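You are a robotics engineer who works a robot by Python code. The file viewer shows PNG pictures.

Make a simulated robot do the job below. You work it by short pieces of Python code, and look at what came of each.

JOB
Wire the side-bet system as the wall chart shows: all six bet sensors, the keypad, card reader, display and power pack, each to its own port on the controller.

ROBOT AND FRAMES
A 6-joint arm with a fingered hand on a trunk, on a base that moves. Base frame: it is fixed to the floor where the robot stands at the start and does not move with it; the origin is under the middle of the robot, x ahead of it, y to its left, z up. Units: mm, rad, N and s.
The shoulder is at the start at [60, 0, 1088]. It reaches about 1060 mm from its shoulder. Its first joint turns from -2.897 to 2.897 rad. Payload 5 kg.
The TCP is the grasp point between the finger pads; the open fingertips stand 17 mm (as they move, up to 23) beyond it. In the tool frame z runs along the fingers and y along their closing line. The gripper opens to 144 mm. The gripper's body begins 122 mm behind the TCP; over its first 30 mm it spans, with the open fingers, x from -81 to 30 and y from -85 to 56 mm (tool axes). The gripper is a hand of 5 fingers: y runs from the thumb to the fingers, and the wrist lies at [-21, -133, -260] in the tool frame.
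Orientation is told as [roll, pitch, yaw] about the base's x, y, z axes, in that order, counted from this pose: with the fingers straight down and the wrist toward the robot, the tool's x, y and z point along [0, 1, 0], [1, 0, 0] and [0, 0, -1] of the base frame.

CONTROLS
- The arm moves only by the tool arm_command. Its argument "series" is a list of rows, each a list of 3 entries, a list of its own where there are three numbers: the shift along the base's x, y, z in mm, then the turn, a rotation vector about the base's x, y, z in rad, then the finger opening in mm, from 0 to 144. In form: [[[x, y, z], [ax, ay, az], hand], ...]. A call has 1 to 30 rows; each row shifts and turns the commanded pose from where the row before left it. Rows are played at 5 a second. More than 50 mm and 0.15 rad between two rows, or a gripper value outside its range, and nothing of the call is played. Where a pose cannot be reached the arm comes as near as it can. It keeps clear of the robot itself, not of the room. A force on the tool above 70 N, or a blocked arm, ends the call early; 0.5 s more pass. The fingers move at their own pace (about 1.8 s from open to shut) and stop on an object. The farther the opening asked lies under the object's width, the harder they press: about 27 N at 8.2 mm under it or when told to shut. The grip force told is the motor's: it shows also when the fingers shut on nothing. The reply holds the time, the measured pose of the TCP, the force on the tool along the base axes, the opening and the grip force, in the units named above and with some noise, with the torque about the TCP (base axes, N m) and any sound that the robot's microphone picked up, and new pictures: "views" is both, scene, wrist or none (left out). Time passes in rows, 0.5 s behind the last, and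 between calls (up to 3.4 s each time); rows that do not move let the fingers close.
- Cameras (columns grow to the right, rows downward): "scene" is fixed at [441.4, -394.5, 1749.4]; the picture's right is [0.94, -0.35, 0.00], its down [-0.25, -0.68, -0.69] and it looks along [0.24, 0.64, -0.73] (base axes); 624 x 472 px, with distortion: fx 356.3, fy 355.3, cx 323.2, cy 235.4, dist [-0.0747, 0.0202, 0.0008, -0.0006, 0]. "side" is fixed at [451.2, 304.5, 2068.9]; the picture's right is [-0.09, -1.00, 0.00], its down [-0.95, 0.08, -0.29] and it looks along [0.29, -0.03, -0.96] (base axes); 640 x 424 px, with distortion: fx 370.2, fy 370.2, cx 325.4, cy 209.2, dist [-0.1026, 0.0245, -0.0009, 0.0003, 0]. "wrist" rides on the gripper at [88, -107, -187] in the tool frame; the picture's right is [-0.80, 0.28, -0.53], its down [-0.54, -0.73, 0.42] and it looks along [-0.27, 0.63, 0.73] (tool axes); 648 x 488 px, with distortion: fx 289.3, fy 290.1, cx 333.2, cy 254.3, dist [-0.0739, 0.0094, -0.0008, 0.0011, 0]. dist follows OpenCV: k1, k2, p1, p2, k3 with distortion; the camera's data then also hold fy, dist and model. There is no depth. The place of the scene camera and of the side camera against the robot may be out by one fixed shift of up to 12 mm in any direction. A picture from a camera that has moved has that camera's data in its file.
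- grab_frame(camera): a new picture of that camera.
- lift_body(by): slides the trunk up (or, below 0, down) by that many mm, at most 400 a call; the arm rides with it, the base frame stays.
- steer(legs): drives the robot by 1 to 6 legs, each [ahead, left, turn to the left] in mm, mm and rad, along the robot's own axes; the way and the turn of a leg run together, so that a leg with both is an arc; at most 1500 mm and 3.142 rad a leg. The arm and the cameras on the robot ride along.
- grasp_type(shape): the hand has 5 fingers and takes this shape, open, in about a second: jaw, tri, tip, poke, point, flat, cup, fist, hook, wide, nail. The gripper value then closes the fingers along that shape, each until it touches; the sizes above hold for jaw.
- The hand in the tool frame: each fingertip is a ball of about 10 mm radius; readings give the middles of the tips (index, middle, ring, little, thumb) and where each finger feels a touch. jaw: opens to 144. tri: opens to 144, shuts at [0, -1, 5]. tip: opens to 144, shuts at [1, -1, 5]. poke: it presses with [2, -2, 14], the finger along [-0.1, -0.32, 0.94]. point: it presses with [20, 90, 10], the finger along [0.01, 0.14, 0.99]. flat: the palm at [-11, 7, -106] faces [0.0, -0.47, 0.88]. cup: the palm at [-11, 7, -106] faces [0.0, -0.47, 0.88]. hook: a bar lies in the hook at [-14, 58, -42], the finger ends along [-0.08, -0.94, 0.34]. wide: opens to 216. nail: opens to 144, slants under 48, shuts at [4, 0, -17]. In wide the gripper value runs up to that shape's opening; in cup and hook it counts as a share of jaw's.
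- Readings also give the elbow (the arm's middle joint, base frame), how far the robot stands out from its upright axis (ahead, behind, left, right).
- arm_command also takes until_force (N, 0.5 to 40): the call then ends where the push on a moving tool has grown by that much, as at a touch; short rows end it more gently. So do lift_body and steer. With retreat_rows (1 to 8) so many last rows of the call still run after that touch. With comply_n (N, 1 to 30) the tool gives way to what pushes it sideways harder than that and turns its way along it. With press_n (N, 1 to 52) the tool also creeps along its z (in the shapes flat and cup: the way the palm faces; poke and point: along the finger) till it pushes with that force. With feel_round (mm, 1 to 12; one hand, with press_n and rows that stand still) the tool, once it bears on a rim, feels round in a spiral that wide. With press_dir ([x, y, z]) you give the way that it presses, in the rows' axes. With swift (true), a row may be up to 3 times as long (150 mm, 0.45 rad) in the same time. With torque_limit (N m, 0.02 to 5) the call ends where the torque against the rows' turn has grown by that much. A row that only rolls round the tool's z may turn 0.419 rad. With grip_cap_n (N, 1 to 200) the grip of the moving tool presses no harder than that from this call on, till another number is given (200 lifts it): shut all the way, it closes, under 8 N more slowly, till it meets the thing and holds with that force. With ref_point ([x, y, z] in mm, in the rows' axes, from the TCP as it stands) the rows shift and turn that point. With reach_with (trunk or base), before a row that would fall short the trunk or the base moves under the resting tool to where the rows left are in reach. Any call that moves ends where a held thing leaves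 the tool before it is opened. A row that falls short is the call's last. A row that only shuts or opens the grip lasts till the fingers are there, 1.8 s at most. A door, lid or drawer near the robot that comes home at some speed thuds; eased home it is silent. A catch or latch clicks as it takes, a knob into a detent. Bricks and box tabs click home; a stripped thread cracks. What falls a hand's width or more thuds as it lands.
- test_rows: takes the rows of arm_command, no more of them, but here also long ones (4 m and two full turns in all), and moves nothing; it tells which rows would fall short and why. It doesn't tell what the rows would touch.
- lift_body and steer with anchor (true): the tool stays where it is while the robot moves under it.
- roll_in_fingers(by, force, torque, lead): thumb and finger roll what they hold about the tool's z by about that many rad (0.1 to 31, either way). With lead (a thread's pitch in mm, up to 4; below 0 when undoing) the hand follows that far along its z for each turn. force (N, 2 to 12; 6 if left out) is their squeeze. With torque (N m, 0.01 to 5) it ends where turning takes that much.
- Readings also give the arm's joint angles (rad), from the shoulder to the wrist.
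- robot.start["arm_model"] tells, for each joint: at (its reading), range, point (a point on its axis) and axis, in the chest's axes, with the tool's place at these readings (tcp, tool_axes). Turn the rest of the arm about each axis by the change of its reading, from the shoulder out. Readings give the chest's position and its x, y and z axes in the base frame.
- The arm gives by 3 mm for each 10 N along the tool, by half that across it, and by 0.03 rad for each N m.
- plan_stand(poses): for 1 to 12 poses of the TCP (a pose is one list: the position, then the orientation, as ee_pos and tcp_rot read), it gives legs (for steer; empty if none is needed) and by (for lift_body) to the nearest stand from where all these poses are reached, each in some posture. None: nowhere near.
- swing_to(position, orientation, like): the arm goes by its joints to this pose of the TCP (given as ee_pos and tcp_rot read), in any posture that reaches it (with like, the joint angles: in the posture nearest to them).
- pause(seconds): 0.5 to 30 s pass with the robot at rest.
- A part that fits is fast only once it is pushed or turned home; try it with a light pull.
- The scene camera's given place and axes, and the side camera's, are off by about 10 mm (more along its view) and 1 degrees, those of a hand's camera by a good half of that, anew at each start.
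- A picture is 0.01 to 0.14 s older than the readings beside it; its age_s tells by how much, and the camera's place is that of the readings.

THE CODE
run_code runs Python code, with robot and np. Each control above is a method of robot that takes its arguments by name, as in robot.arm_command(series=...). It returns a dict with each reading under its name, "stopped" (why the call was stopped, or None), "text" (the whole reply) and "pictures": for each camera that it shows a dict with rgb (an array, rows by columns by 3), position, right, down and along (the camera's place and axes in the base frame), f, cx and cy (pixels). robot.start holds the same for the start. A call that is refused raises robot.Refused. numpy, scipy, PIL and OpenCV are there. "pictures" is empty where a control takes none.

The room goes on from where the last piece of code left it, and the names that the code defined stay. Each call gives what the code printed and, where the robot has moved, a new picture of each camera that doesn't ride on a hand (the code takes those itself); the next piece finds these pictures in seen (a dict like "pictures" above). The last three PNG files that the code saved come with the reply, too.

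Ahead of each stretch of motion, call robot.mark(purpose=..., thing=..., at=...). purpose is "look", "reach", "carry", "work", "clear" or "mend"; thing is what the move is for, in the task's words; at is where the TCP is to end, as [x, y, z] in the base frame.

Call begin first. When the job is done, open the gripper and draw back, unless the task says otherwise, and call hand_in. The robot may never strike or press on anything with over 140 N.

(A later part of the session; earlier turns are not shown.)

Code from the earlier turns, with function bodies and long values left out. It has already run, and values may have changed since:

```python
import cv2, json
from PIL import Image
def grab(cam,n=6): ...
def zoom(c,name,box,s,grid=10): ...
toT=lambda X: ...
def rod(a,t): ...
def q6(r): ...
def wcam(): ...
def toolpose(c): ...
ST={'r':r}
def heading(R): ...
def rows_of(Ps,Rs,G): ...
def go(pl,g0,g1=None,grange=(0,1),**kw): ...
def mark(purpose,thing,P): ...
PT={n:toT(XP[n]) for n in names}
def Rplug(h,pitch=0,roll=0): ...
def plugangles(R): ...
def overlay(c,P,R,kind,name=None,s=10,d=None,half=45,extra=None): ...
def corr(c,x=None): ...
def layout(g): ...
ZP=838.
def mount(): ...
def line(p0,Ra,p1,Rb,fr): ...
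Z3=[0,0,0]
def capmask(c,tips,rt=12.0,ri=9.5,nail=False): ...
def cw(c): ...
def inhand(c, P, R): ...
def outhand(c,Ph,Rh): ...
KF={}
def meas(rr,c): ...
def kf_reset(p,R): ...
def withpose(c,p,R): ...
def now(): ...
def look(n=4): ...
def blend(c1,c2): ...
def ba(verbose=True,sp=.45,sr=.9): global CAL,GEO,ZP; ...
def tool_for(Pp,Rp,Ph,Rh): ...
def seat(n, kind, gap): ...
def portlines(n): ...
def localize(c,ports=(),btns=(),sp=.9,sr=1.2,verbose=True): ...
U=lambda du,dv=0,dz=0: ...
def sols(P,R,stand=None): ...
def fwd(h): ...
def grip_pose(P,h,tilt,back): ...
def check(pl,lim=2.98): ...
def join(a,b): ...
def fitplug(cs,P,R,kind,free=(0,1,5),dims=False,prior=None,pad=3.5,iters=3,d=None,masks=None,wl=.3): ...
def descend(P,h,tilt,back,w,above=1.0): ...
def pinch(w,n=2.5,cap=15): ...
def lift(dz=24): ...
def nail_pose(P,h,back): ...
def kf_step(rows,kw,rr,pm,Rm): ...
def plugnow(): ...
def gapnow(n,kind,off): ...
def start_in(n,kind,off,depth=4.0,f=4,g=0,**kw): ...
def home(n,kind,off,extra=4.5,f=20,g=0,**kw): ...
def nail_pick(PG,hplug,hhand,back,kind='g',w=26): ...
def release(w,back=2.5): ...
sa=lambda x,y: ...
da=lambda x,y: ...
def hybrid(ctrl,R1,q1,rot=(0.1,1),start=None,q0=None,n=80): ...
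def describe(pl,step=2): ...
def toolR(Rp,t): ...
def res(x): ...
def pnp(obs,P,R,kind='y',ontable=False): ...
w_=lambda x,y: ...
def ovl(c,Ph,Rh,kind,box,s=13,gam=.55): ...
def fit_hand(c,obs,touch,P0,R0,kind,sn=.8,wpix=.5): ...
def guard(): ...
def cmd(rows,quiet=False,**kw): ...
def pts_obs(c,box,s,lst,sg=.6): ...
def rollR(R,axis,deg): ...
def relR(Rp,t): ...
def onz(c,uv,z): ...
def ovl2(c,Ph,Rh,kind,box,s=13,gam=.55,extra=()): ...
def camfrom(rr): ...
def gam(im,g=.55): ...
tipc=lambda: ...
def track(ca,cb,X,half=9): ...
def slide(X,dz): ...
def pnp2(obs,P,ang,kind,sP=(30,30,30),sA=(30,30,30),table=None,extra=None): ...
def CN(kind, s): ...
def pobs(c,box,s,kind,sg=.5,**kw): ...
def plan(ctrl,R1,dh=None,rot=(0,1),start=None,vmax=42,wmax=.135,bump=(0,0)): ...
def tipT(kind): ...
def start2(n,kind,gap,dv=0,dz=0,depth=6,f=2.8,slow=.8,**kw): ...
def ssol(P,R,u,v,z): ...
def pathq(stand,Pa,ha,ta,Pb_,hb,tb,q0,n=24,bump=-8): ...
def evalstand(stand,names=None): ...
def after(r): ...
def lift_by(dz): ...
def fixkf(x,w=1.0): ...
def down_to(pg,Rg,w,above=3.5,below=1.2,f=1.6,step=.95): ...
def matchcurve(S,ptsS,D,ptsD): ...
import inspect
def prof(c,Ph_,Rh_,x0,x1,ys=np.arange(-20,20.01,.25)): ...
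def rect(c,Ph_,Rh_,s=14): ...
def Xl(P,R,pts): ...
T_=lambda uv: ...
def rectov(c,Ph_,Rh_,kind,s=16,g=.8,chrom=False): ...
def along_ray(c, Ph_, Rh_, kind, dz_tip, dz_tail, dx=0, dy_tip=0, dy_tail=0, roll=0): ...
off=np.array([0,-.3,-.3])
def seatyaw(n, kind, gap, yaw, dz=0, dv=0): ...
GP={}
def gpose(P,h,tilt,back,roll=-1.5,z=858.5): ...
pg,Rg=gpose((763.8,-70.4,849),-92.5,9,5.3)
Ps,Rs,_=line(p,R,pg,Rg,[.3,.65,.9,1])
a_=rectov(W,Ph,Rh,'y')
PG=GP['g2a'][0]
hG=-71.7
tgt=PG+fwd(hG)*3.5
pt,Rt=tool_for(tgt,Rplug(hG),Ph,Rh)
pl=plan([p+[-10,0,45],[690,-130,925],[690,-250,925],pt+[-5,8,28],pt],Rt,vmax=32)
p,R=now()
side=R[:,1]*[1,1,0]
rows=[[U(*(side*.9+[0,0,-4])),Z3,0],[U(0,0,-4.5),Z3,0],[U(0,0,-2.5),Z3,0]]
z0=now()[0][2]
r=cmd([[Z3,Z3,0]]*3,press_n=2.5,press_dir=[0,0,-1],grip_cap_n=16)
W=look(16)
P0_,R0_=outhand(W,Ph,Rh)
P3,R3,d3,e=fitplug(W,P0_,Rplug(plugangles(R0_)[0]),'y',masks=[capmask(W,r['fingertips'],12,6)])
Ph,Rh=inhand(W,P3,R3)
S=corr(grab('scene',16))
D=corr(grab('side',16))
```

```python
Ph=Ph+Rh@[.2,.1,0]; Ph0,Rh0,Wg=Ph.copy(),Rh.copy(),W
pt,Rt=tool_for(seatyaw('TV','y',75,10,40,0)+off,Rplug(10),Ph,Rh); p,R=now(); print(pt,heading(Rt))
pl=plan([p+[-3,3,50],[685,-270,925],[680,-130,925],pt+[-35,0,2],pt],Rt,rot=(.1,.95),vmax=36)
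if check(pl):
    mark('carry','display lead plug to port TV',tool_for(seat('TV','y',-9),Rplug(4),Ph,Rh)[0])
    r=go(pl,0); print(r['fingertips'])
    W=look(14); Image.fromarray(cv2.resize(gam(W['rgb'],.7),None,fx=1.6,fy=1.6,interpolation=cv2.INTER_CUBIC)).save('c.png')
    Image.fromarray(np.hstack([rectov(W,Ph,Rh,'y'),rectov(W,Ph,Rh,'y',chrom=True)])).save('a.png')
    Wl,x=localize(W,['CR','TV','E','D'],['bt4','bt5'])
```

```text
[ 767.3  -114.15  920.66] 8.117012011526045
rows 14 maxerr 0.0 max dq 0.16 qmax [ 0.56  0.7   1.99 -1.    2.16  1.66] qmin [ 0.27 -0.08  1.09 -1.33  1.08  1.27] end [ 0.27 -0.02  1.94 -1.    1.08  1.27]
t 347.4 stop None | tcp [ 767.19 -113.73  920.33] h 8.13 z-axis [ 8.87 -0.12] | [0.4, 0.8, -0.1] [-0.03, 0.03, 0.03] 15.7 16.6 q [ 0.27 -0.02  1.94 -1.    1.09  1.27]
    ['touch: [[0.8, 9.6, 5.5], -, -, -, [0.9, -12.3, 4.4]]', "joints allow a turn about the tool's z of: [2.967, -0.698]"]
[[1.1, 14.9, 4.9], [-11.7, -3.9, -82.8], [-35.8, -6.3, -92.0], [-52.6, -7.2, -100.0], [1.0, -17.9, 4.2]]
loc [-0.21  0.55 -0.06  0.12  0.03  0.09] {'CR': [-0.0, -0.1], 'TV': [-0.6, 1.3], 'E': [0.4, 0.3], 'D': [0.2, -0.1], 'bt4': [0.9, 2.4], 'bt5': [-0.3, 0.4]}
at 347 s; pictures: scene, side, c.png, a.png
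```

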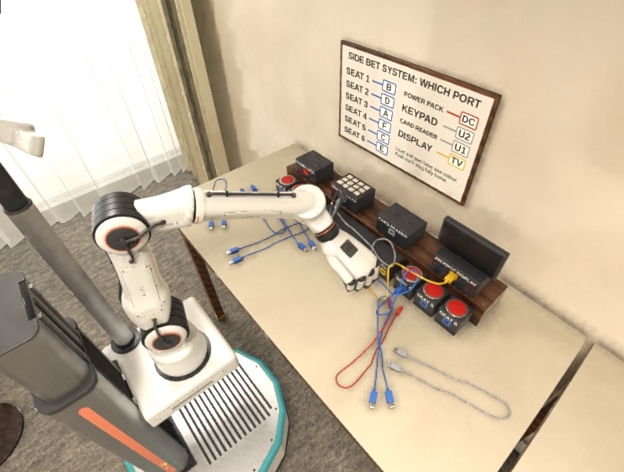

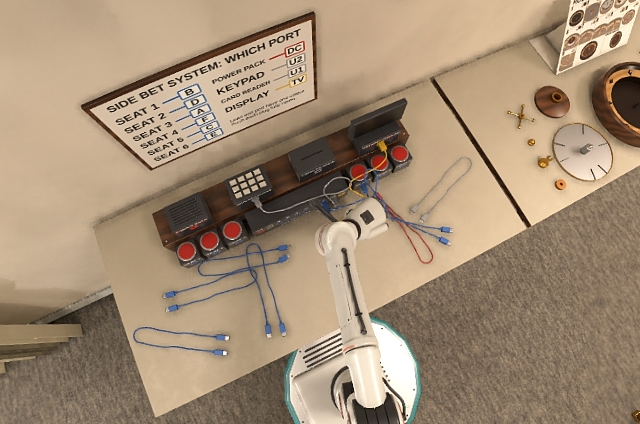

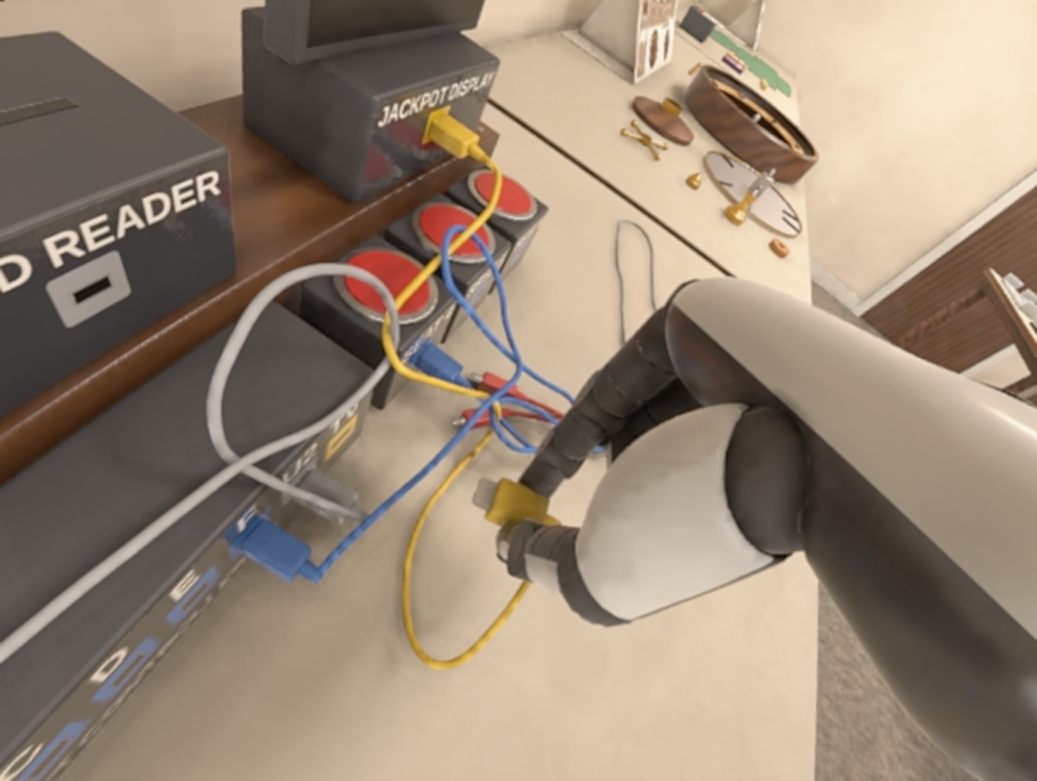

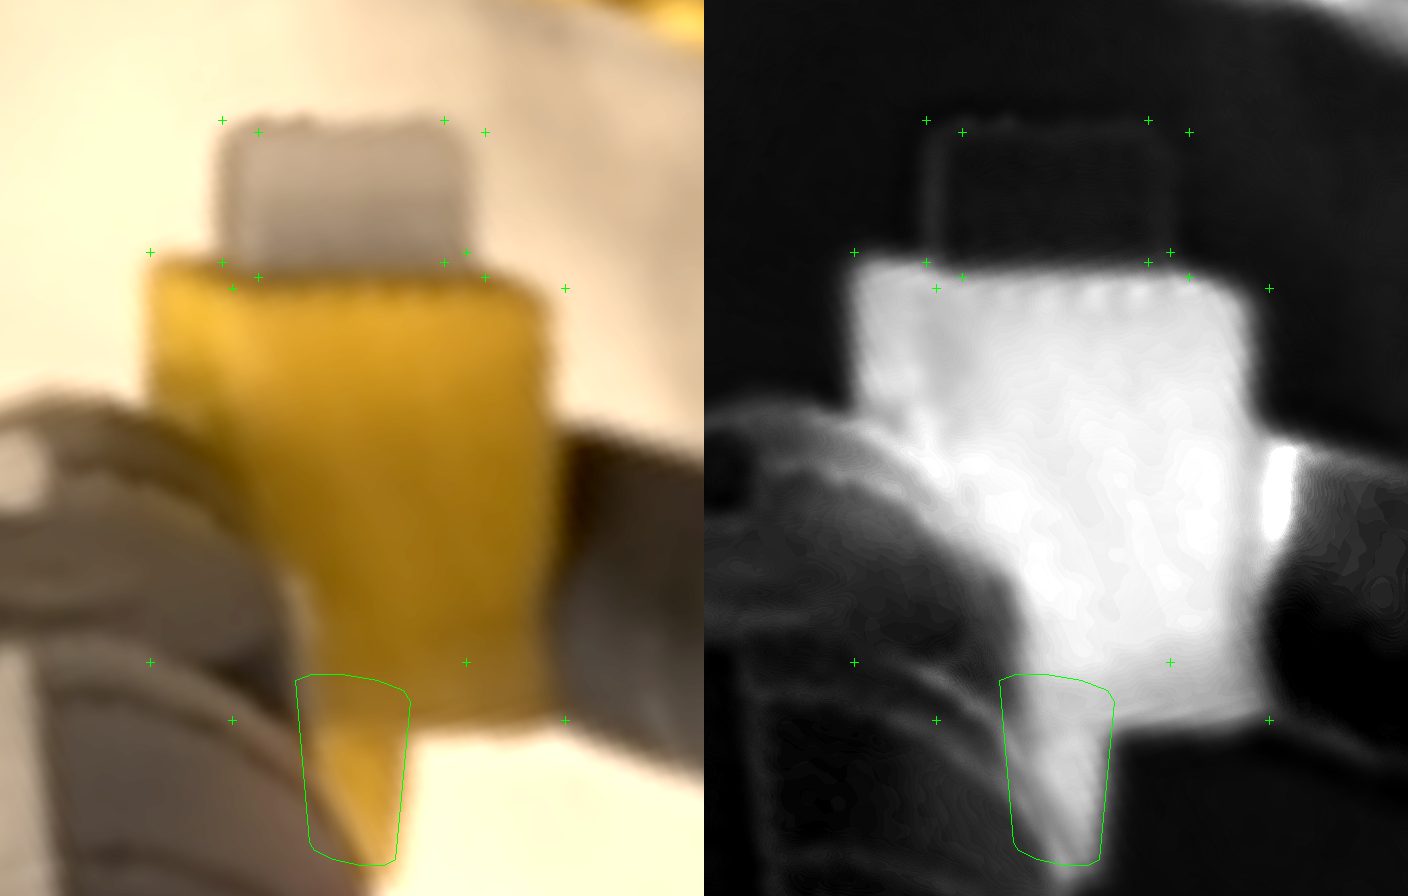

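```python
Ph,Rh=along_ray(W,Ph,Rh,'y',-.3,0,dy_tip=.4)
off=np.array([.2,-.7,-.3])
pt,Rt=tool_for(seatyaw('TV','y',4.5,8,0,-.6)+off,Rplug(8),Ph,Rh); p,R=now(); print(pt)
pl=plan([p+[30,-1,14],np.r_[pt[0]+4,pt[1]-2,945],np.r_[pt[0]-2,pt[1]-2,915],pt+[-3,-1,3],pt],Rt,vmax=13)
for P_,R_ in zip(pl[0],pl[1]): print(P_.round(1),(P_+R_@Ph+R_@Rh@[22,0,0]).round(1))
r=go(pl,0,until_force=4); print(r['fingertips'],toT(r['wrist_force']),tipT('y'))
W=look(14); Wl,x=localize(W,['CR'],['bt4','bt5'])
Image.fromarray(np.hstack([rectov(W,Ph,Rh,'y'),rectov(W,Ph,Rh,'y',chrom=True)])).save('a.png')
Image.fromarray(cv2.resize(gam(W['rgb'][130:430,130:460],.7),None,fx=3.5,fy=3.5,interpolation=cv2.INTER_CUBIC)).save('c.png')
```

```text
[ 837.84 -114.19  880.74]
[ 767.2 -113.7  920.3] [ 795.9 -108.2  917.5]
[ 771.5 -113.9  922.2] [ 800.2 -108.4  919.4]
[ 780.2 -114.2  925.7] [ 809.  -108.7  922.9]
[ 791.5 -114.5  929.1] [ 820.2 -109.2  926.3]
[ 803.1 -114.9  931.1] [ 831.8 -109.7  928.4]
[ 814.8 -115.3  930.8] [ 843.6 -110.1  928. ]
[ 825.4 -115.6  926. ] [ 854.2 -110.6  923.3]
[ 832.1 -115.7  916.5] [ 861.  -110.8  913.8]
[ 835.  -115.5  905.1] [ 863.9 -110.8  902.5]
[ 836.1 -115.1  893.4] [ 865.  -110.5  890.8]
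[ 836.7 -114.7  884.6] [ 865.6 -110.2  882. ]
[ 837.8 -114.2  880.7] [ 866.8 -109.8  878.2]
t 352.2 stop None | tcp [ 837.88 -114.36  879.79] h 5.85 z-axis [ 9.33 -0.49] | [-0.3, 0.7, -0.3] [-0.03, -0.02, -0.01] 14.8 16.2 q [ 0.22  0.2   1.78 -1.05  1.08  1.41]
    ['touch: [[1.5, 8.7, 5.4], -, -, -, [1.4, -11.7, 3.7]]', "joints allow a turn about the tool's z of: [2.967, -0.698]"]
[[2.1, 14.8, 4.9], [-11.7, -3.9, -82.8], [-35.9, -6.0, -92.9], [-52.6, -7.2, -100.0], [0.8, -17.0, 3.9]] [-0.03  0.76 -0.3 ] [ 866.99 -110.1   876.45]
loc [-0.82  1.09  0.79  0.2   0.01 -0.75] {'CR': [-0.2, -0.2], 'bt4': [0.2, 0.3], 'bt5': [-0.3, -0.3]}
at 352 s; pictures: scene, side, a.png, c.png
```

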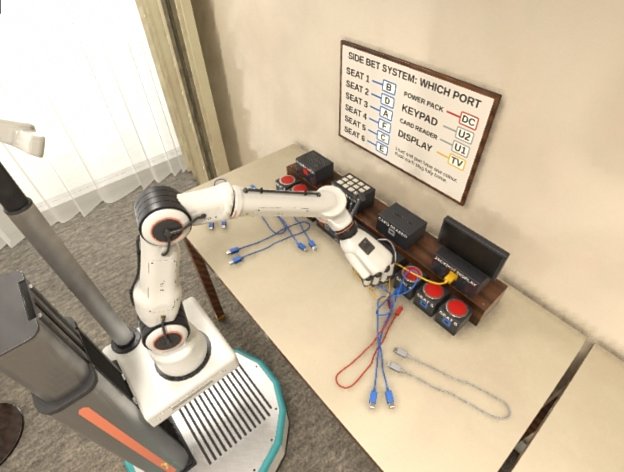

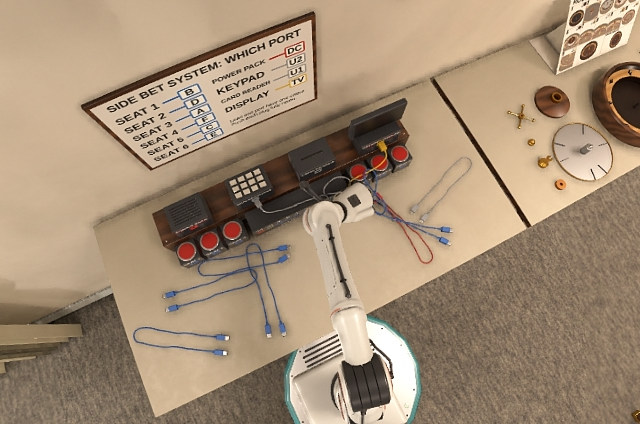

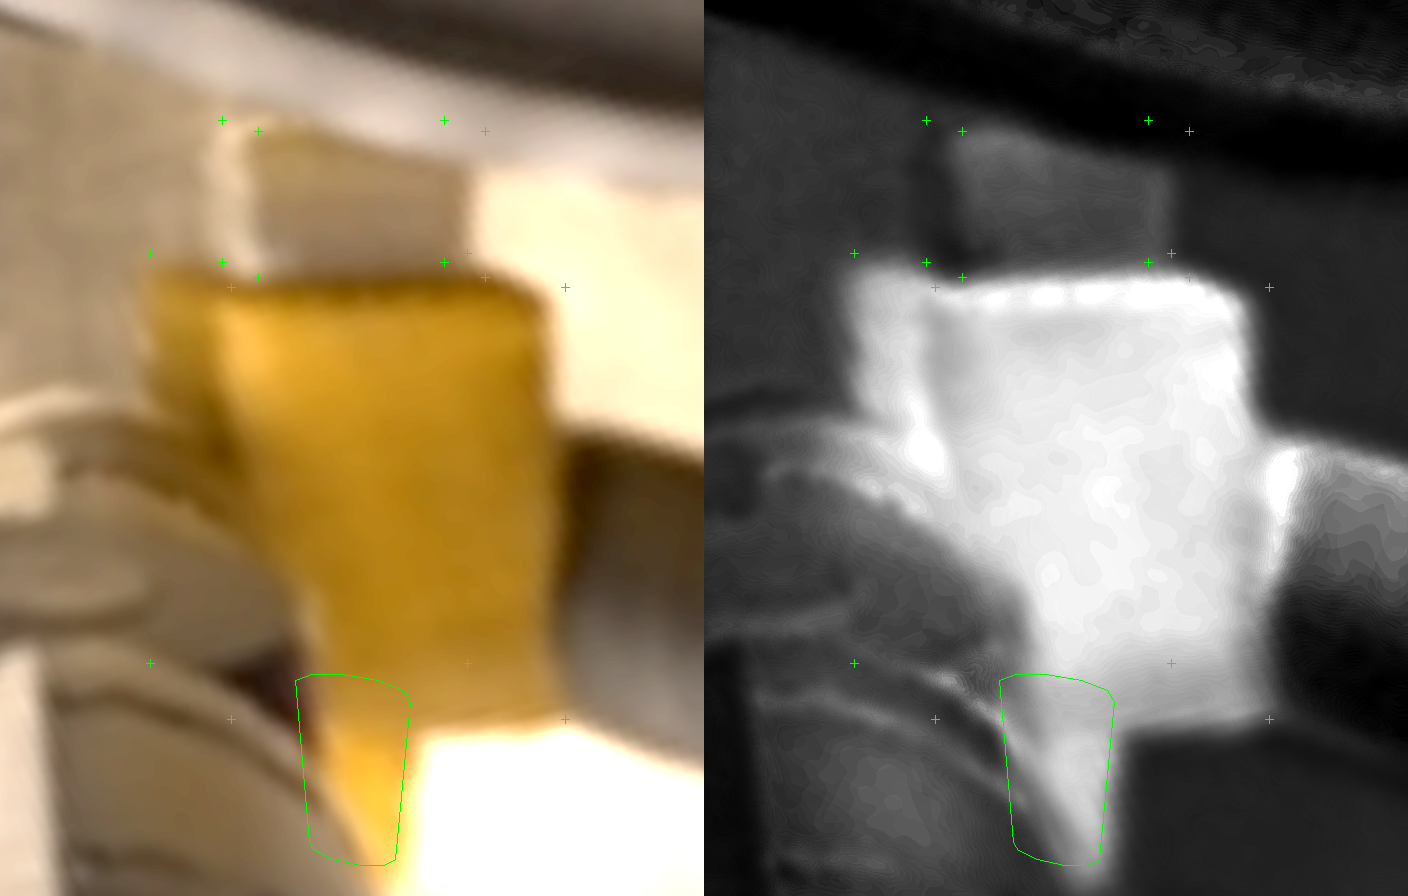

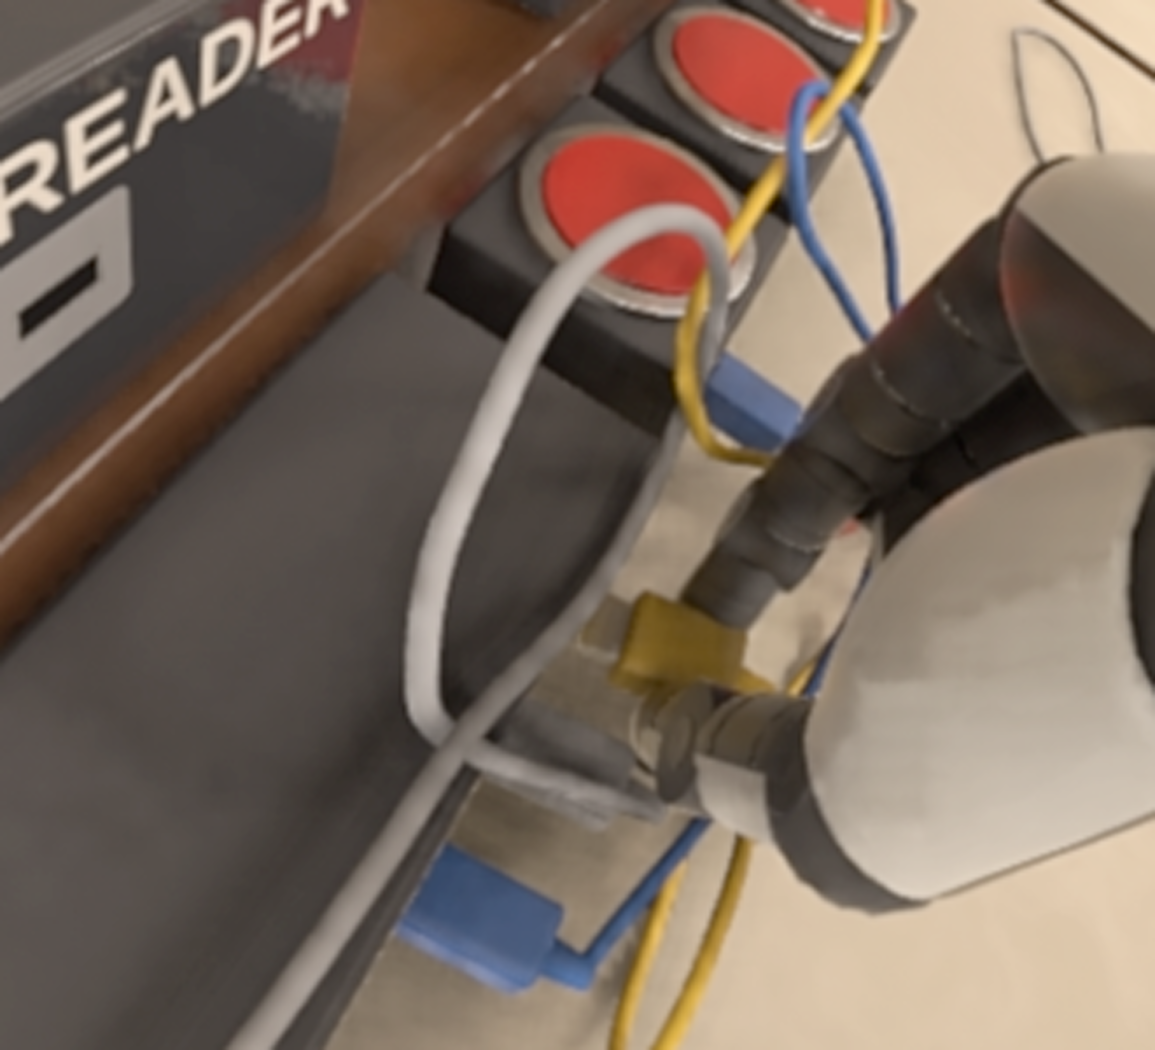

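```python
print('cmd',pt,'KF',KF['p'],'true',KF['true'][0],'meas',meas(ST['r'],wcam())[0],toT(ST['r']['ee_pos']))
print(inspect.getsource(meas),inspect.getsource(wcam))
for k in range(3): print(robot.grab_frame(camera='wrist')['pictures']['wrist']['position'])
for sp_,bt_ in ((.9,['bt4','bt5']),(3,['bt4','bt5']),(3,['bt5']),(3,['bt5','bt6']),(.9,[])):
    Wl,x=localize(W,['CR'],bt_,sp=sp_); print('   tcp map',toolpose(Wl['raw'])[0] if 'raw' in Wl else '')
Image.fromarray(cv2.resize(gam(W['rgb'],.7),None,fx=1.8,fy=1.8,interpolation=cv2.INTER_CUBIC)).save('c.png')
```

```text
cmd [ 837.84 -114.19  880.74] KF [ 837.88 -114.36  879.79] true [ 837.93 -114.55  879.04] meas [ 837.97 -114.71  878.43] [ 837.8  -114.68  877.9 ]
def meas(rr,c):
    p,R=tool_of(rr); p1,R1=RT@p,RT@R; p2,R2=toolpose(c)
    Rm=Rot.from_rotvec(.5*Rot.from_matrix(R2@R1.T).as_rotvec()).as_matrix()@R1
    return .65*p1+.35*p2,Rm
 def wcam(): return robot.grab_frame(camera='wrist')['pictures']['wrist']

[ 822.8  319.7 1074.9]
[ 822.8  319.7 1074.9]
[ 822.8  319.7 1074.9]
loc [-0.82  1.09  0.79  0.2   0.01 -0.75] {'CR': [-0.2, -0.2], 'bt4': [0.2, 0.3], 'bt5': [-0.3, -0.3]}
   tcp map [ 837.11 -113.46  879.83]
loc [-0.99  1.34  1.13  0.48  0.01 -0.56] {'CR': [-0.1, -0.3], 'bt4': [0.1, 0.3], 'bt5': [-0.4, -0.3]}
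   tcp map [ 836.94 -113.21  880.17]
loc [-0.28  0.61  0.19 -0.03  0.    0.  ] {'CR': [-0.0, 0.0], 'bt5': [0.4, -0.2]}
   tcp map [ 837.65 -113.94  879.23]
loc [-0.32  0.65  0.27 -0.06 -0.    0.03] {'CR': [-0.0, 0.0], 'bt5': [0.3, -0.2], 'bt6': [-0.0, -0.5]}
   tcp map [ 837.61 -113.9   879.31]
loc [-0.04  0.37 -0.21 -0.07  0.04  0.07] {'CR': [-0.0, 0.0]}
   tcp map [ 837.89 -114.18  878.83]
at 352 s; pictures: c.png
```

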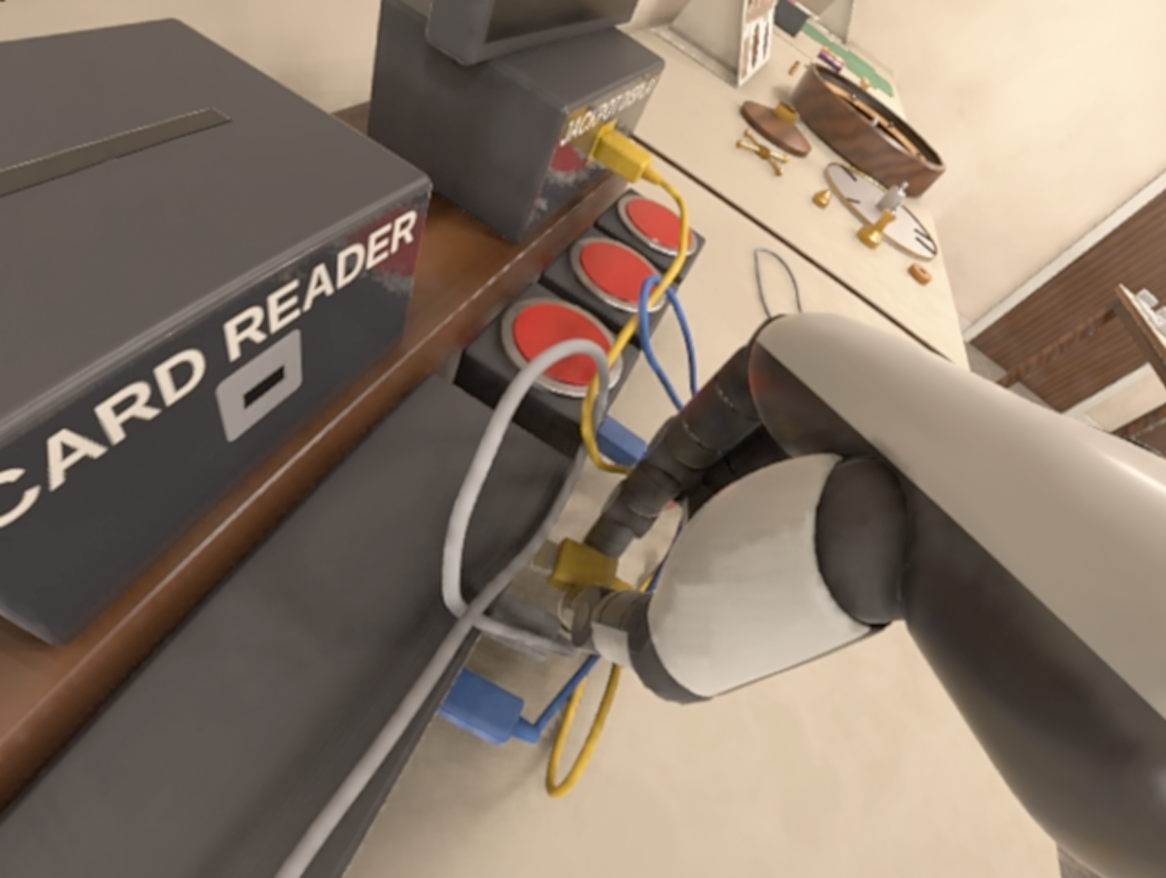

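```python
Ph,Rh=along_ray(W,Ph,Rh,'y',0,0,dy_tip=.55,dy_tail=-.4)
def start3(n,kind,dmap,depth=5.5,f=3,slope=None,bias=(0,0),step=.9,**kw):
    # dmap = map - KF true ; bring the tip onto the line through the port, then push along it
    global off
    off=-np.array(dmap,float); T=tipT(kind)+dmap; yaw=plugangles(plugnow()[1])[0]; sl=np.tan(np.radians(yaw))*.7 if slope is None else slope
    gap=PT[n][0]-T[0]; g1=min(gap,2.6); tgt=PT[n]+[-g1,-g1*sl+bias[0],bias[1]]; d=tgt-T; print('   tip',T.round(1),'yaw %.1f'%yaw,'first step',d.round(2))
    k=max(1,int(np.ceil(d[0]/4.5))); rows=[[U(d[0]*.3/k,d[1]*.7,d[2]*.7),Z3,0],[U(d[0]*.7/k,d[1]*.3,d[2]*.3),Z3,0]]+[[U(d[0]/k),Z3,0]]*(k-1)
    k=int(np.ceil((g1+depth)/step)); rows+=[[U((g1+depth)/k,(g1+depth)/k*sl),Z3,0]]*k
    r=cmd(rows,until_force=f,**kw); print('   rows',len(rows),'force',toT(r['wrist_force']).round(1),'tip-port',(tipT(kind)+dmap-PT[n]).round(1),r['fingertips'][0],r['fingertips'][4]); return r
mark('work','push display lead plug into port TV',now()[0]+[14,2,1.5])
r=start3('TV','y',np.array([-.35,.7,.35]))
W=look(10); Wl,x=localize(W,['CR'],['bt5','bt6'],sp=2)
Image.fromarray(np.hstack([rectov(W,Ph,Rh,'y'),rectov(W,Ph,Rh,'y',chrom=True)])).save('a.png')
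```

```text
tip [ 866.6 -108.9  876.8] yaw 9.5 first step [2.06 0.03 1.65]
t 354.8 stop stopped in row 10: the force on the tool changed by as much as was asked; the commanded pose now lies on the row's line, as far along as the tool got | tcp [ 844.92 -113.46  881.34] h 5.89 z-axis [ 9.33 -0.5 ] | [-1.2, -2.7, -1.2] [0.01, 0.01, -0.05] 14.6 16.3 q [ 0.22  0.22  1.76 -1.05  1.09  1.4 ]
    ['touch: [[0.5, 9.8, 5.2], -, -, -, [-0.3, -10.4, 4.3]]', "joints allow a turn about the tool's z of: [1.92, -0.698]", "stopped in row 10: the force on the tool changed by as much as was asked; the commanded pose now lies on the row's line, as far along as the tool got"]
   rows 11 force [-2.1 -2.1 -1.2] tip-port [2.  0.7 0.3] [1.0, 16.4, 4.9] [-0.6, -16.6, 3.1]
loc [-0.04  0.47 -0.02 -0.06  0.    0.03] {'CR': [-0.0, 0.0], 'bt5': [0.1, -0.2], 'bt6': [0.1, -0.3]}
at 355 s; pictures: scene, side, a.png
```

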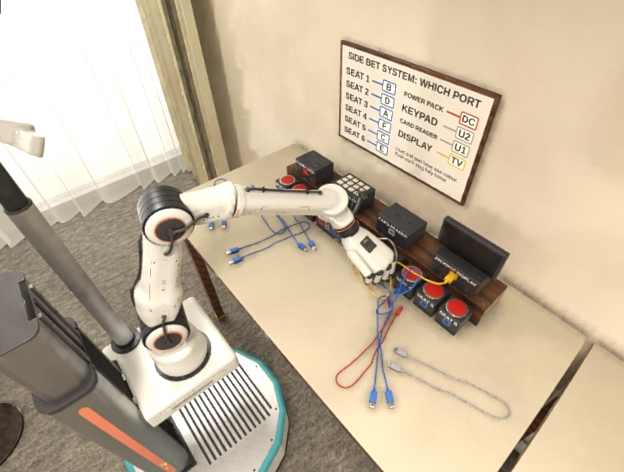

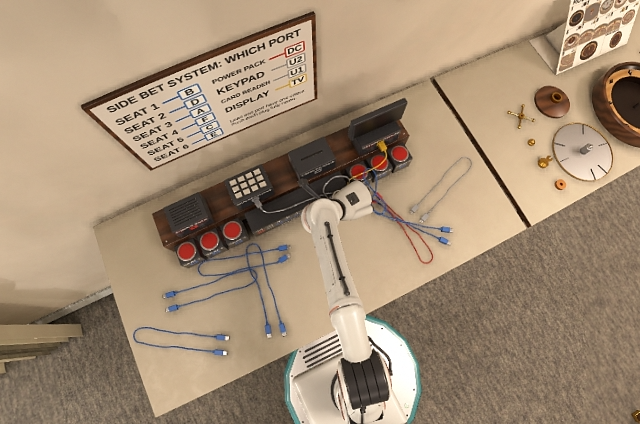

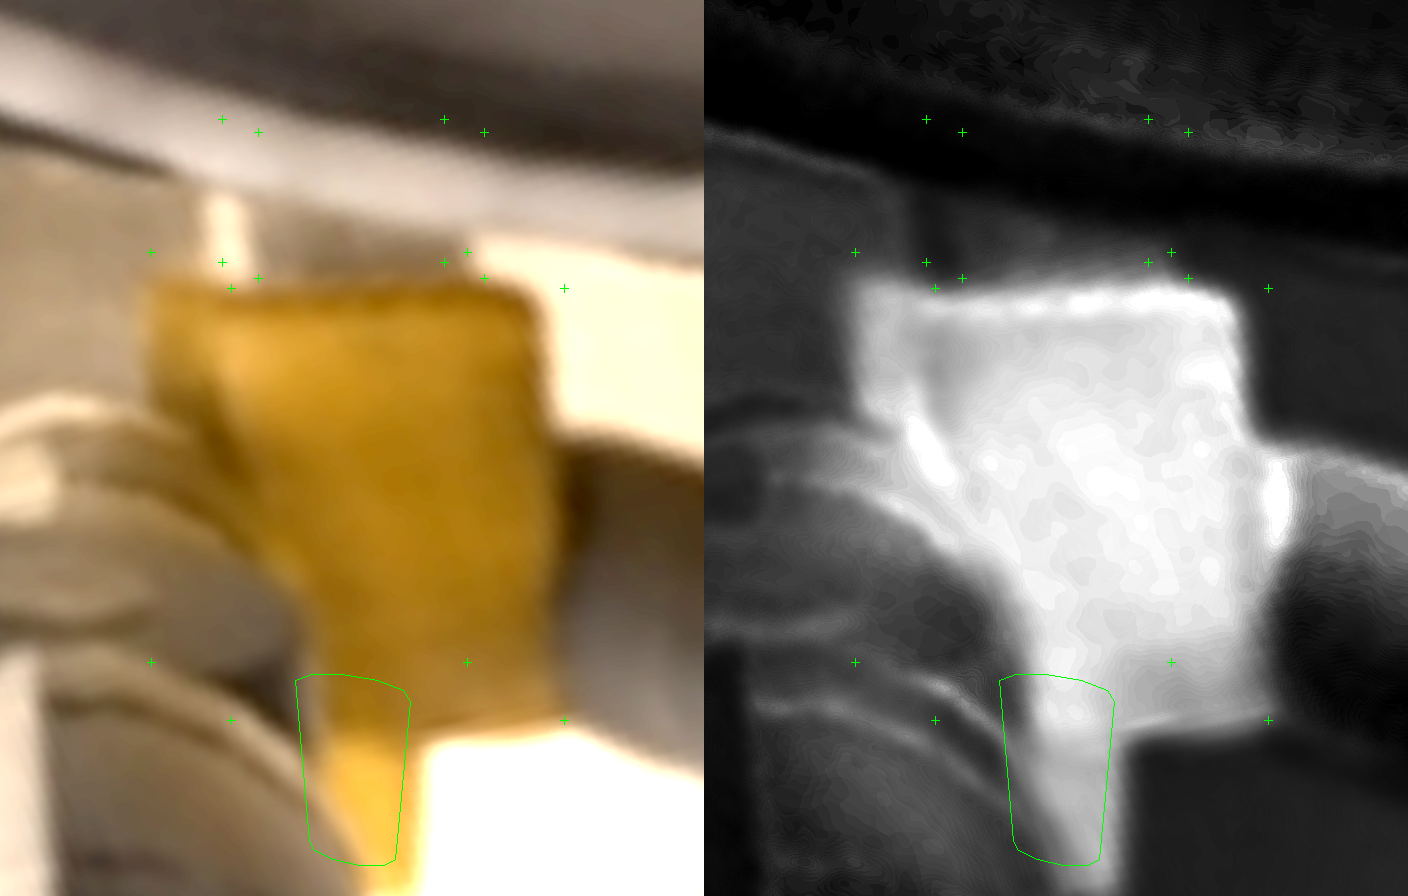

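```python
Ph,Rh=along_ray(W,Ph,Rh,'y',0,0,dx=-.4,dy_tip=.7,dy_tail=-.7)
def turn_about(X,deg,shift,fr):
    p,R=now(); fr=np.r_[0,fr]; Z=lambda a: rod(np.array([0,0,1.]),np.radians(a))
    return np.array([X+Z(deg*f)@(p-X)+np.array(shift)*f for f in fr]),np.array([Z(deg*f)@R for f in fr])
T=tipT('y'); print(T,plugangles(plugnow()[1]))
Ps,Rs=turn_about(T,-4.5,[-.5,-1.3,0],[.5,1]); rows=rows_of(Ps,Rs,[0]*3)+[[U(.9,.05),Z3,0]]*6
r=cmd(rows,until_force=4); print(toT(r['wrist_force']).round(1),(tipT('y')-off-PT['TV']).round(1),r['fingertips'][0],r['fingertips'][4])
W=look(10); Wl,x=localize(W,['CR'],['bt5','bt6'],sp=2)
Image.fromarray(np.hstack([rectov(W,Ph,Rh,'y'),rectov(W,Ph,Rh,'y',chrom=True)])).save('a.png')
```

```text
[ 873.04 -107.87  878.36] [11.6  -0.02 -0.09]
t 356.9 stop stopped in row 8: the force on the tool changed by as much as was asked; the commanded pose now lies on the row's line, as far along as the tool got | tcp [ 845.9  -112.33  880.81] h 1.35 z-axis [ 9.25 -1.25] | [-2.4, -1.6, 0.7] [-0.02, 0.03, -0.04] 14.3 15.9 q [ 0.2   0.25  1.72 -1.08  1.18  1.45]
    ['touch: [[1.1, 9.7, 4.8], -, -, -, [-0.1, -10.9, 3.6]]', "joints allow a turn about the tool's z of: [1.745, -0.873]", "stopped in row 8: the force on the tool changed by as much as was asked; the commanded pose now lies on the row's line, as far along as the tool got"]
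[-2.8 -0.6  0.7] [ 2.7  0.2 -0.1] [2.5, 16.0, 5.1] [-2.2, -16.0, 2.8]
loc [-0.31 -0.29  0.53  0.02 -0.01 -0.11] {'CR': [-0.0, -0.0], 'bt5': [0.6, 0.4], 'bt6': [0.6, 0.3]}
at 357 s; pictures: scene, side, a.png
```

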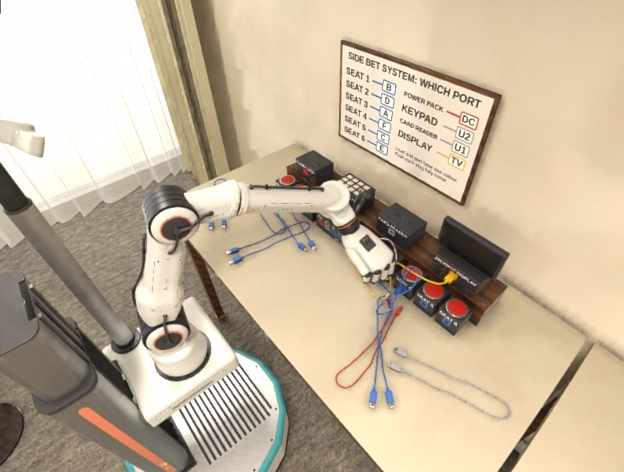

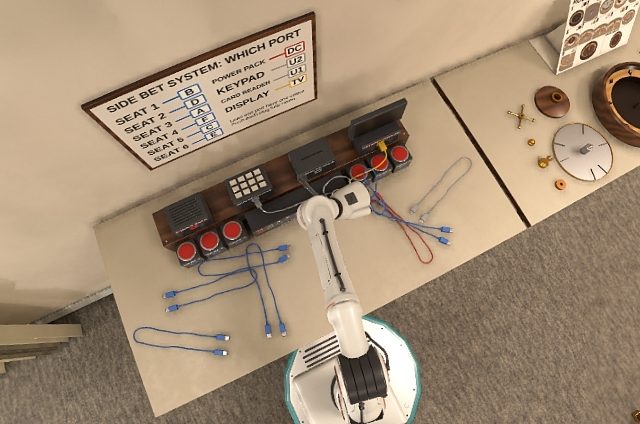

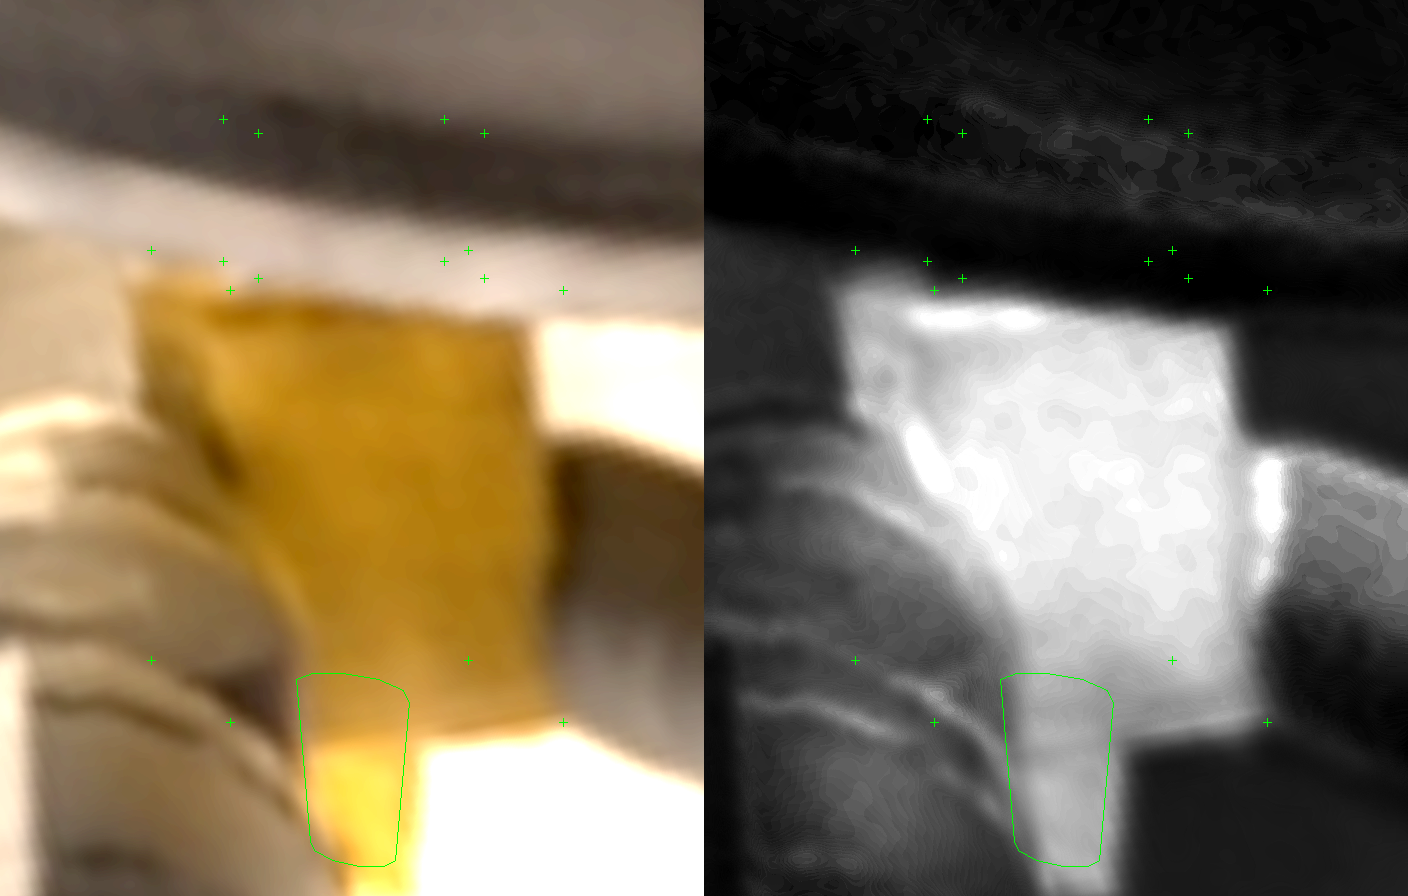

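```python
Ph,Rh=along_ray(W,Ph,Rh,'y',0,0,dx=-.7,dy_tip=3.0,dy_tail=-.7)
T=tipT('y'); print(T,plugangles(plugnow()[1]))
Ps,Rs=turn_about(T,-2.5,[0,-2.3,0],[.5,1]); rows=[[U(-2,0),Z3,0]]+rows_of(Ps,Rs,[0]*3)
r=cmd(rows); print(toT(r['wrist_force']).round(1),r['fingertips'][0],r['fingertips'][4])
W=look(14); Wl,x=localize(W,['CR'],['bt5','bt6'],sp=2); print((tipT('y')+x[:3]-PT['TV']).round(1))
Image.fromarray(np.hstack([rectov(W,Ph,Rh,'y'),rectov(W,Ph,Rh,'y',chrom=True)])).save('a.png')
Image.fromarray(cv2.resize(gam(W['rgb'][270:400,240:390],.6),None,fx=8,fy=8,interpolation=cv2.INTER_CUBIC)).save('c.png')
```

```text
[ 873.11 -106.15  877.98] [12.31 -0.07 -0.1 ]
t 357.9 stop None | tcp [ 843.56 -113.33  880.92] h -1.14 z-axis [ 9.19 -1.65] | [-0.6, 0.0, -0.7] [0.03, 0.07, 0.03] 14.3 15.8 q [ 0.2   0.26  1.71 -1.09  1.21  1.47]
    ['touch: [[1.5, 10.1, 6.0], -, -, -, [-0.6, -10.8, 3.4]]', "joints allow a turn about the tool's z of: [1.745, -0.873]"]
[-0.6  0.2 -0.7] [1.2, 14.4, 5.7] [-2.2, -16.0, 2.8]
loc [ 0.36 -0.    0.02  0.02  0.01 -0.02] {'CR': [-0.0, -0.0], 'bt5': [0.1, 0.3], 'bt6': [-0.1, 0.1]}
[0.6 0.3 0. ]
at 358 s; pictures: scene, side, a.png, c.png
```

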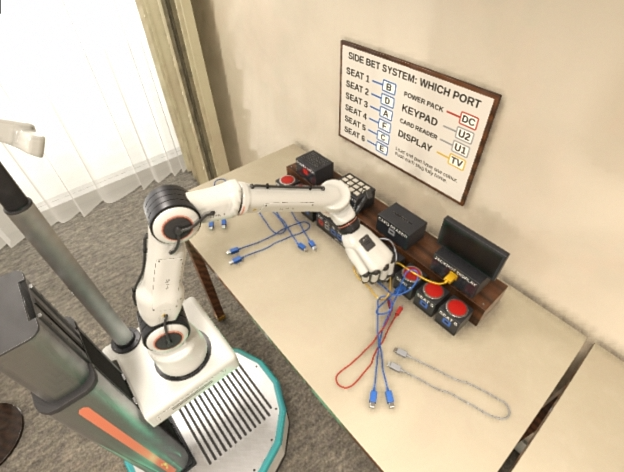

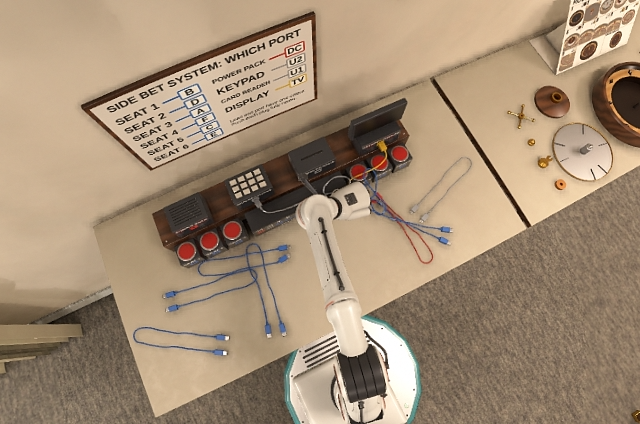

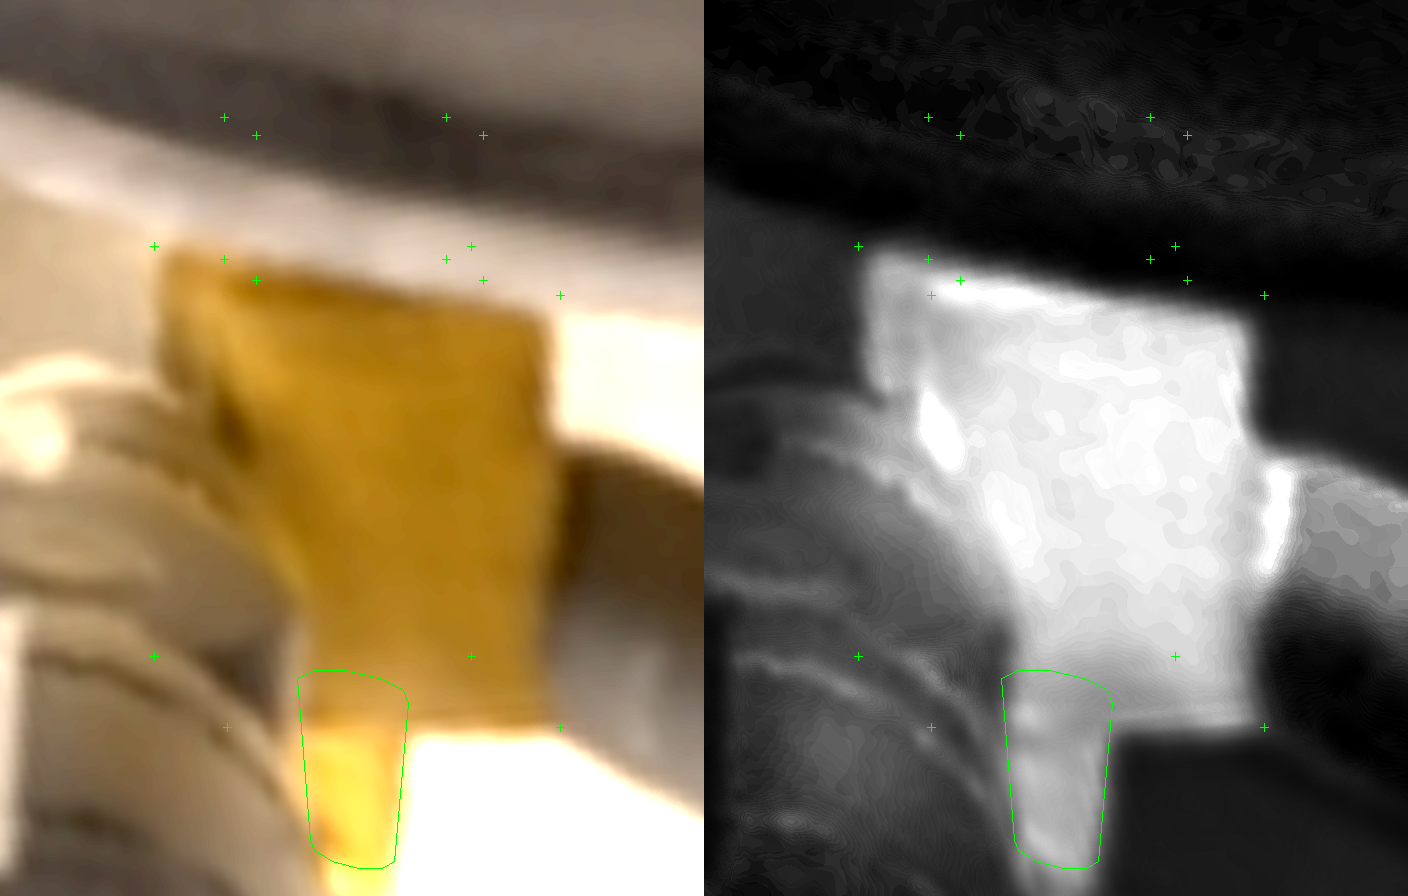

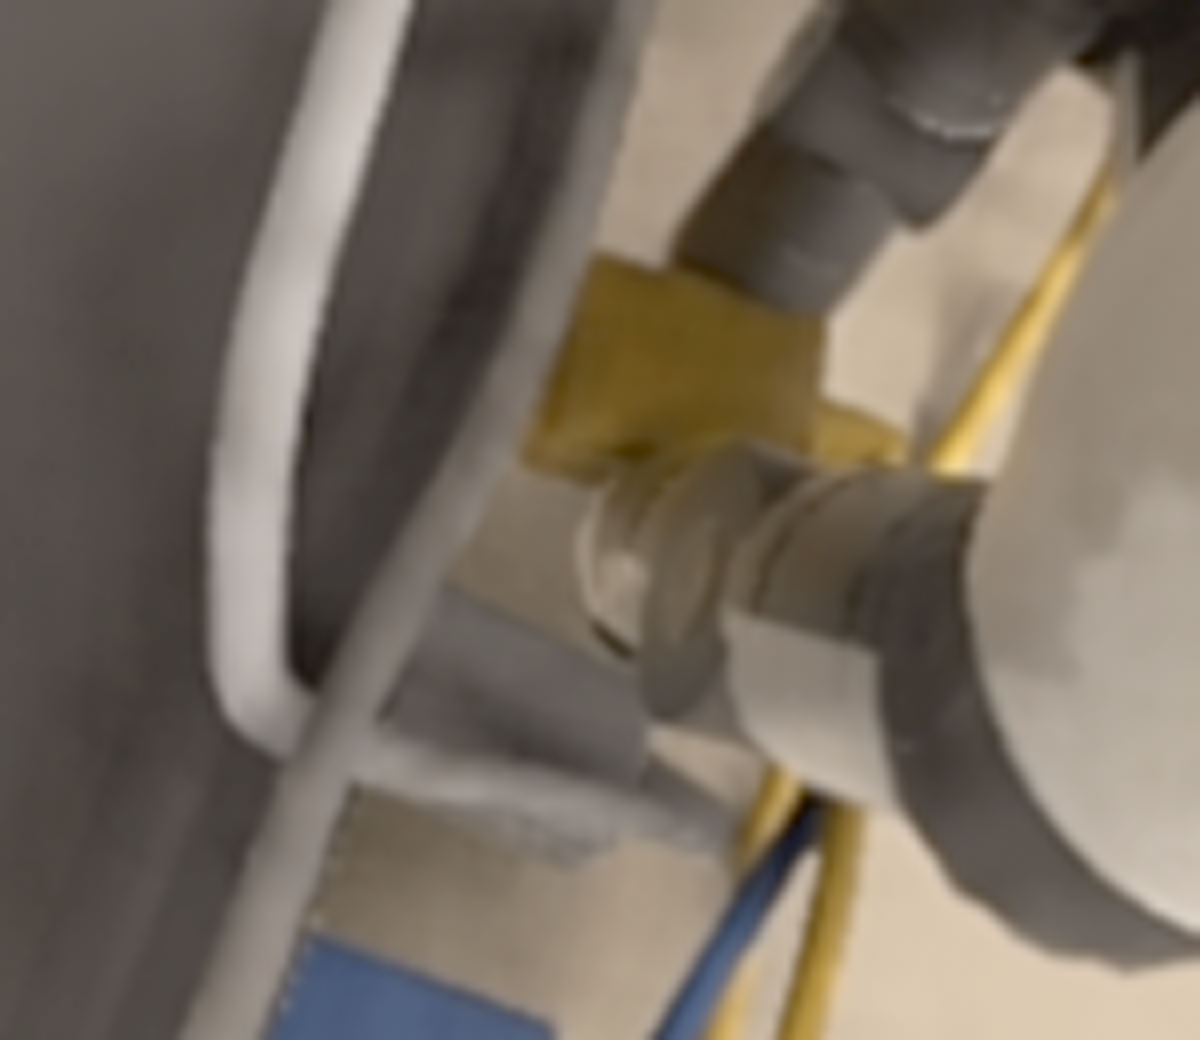

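```python
off=-x[:3]; T=tipT('y')
Ps,Rs=turn_about(T,-2.5,[0,-1.2,0],[.5,1]); rows=rows_of(Ps,Rs,[0]*3)+[[U(.9,.05),Z3,0]]*7
r=cmd(rows,until_force=3.5); print(toT(r['wrist_force']).round(1),(tipT('y')-off-PT['TV']).round(1),r['fingertips'][0],r['fingertips'][4])
W=look(10); Wl,x=localize(W,['CR'],['bt5','bt6'],sp=2); print((tipT('y')+x[:3]-PT['TV']).round(1))
Image.fromarray(np.hstack([rectov(W,Ph,Rh,'y'),rectov(W,Ph,Rh,'y',chrom=True)])).save('a.png')
```

```text
t 360.1 stop stopped in row 8: the force on the tool changed by as much as was asked; the commanded pose now lies on the row's line, as far along as the tool got | tcp [ 845.83 -113.1   881.04] h -3.64 z-axis [ 9.09 -2.04] | [-1.7, 0.4, 0.4] [0.03, 0.01, 0.03] 14.2 15.9 q [ 0.19  0.28  1.68 -1.1   1.26  1.48]
    ['touch: [[0.1, 10.1, 4.7], -, -, -, [-1.9, -11.0, 4.5]]', "joints allow a turn about the tool's z of: [1.745, -0.873]", "stopped in row 8: the force on the tool changed by as much as was asked; the commanded pose now lies on the row's line, as far along as the tool got"]
[-1.4  1.   0.4] [ 2.8 -0.6  0.3] [1.2, 14.4, 5.7] [-2.9, -16.6, 3.0]
loc [ 0.22 -0.16  0.31  0.39  0.07 -1.17] {'CR': [-0.1, -0.1], 'bt5': [0.0, 0.2], 'bt6': [0.1, 0.1]}
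[ 2.7 -0.7  0.6]
at 360 s; pictures: scene, side, a.png
```

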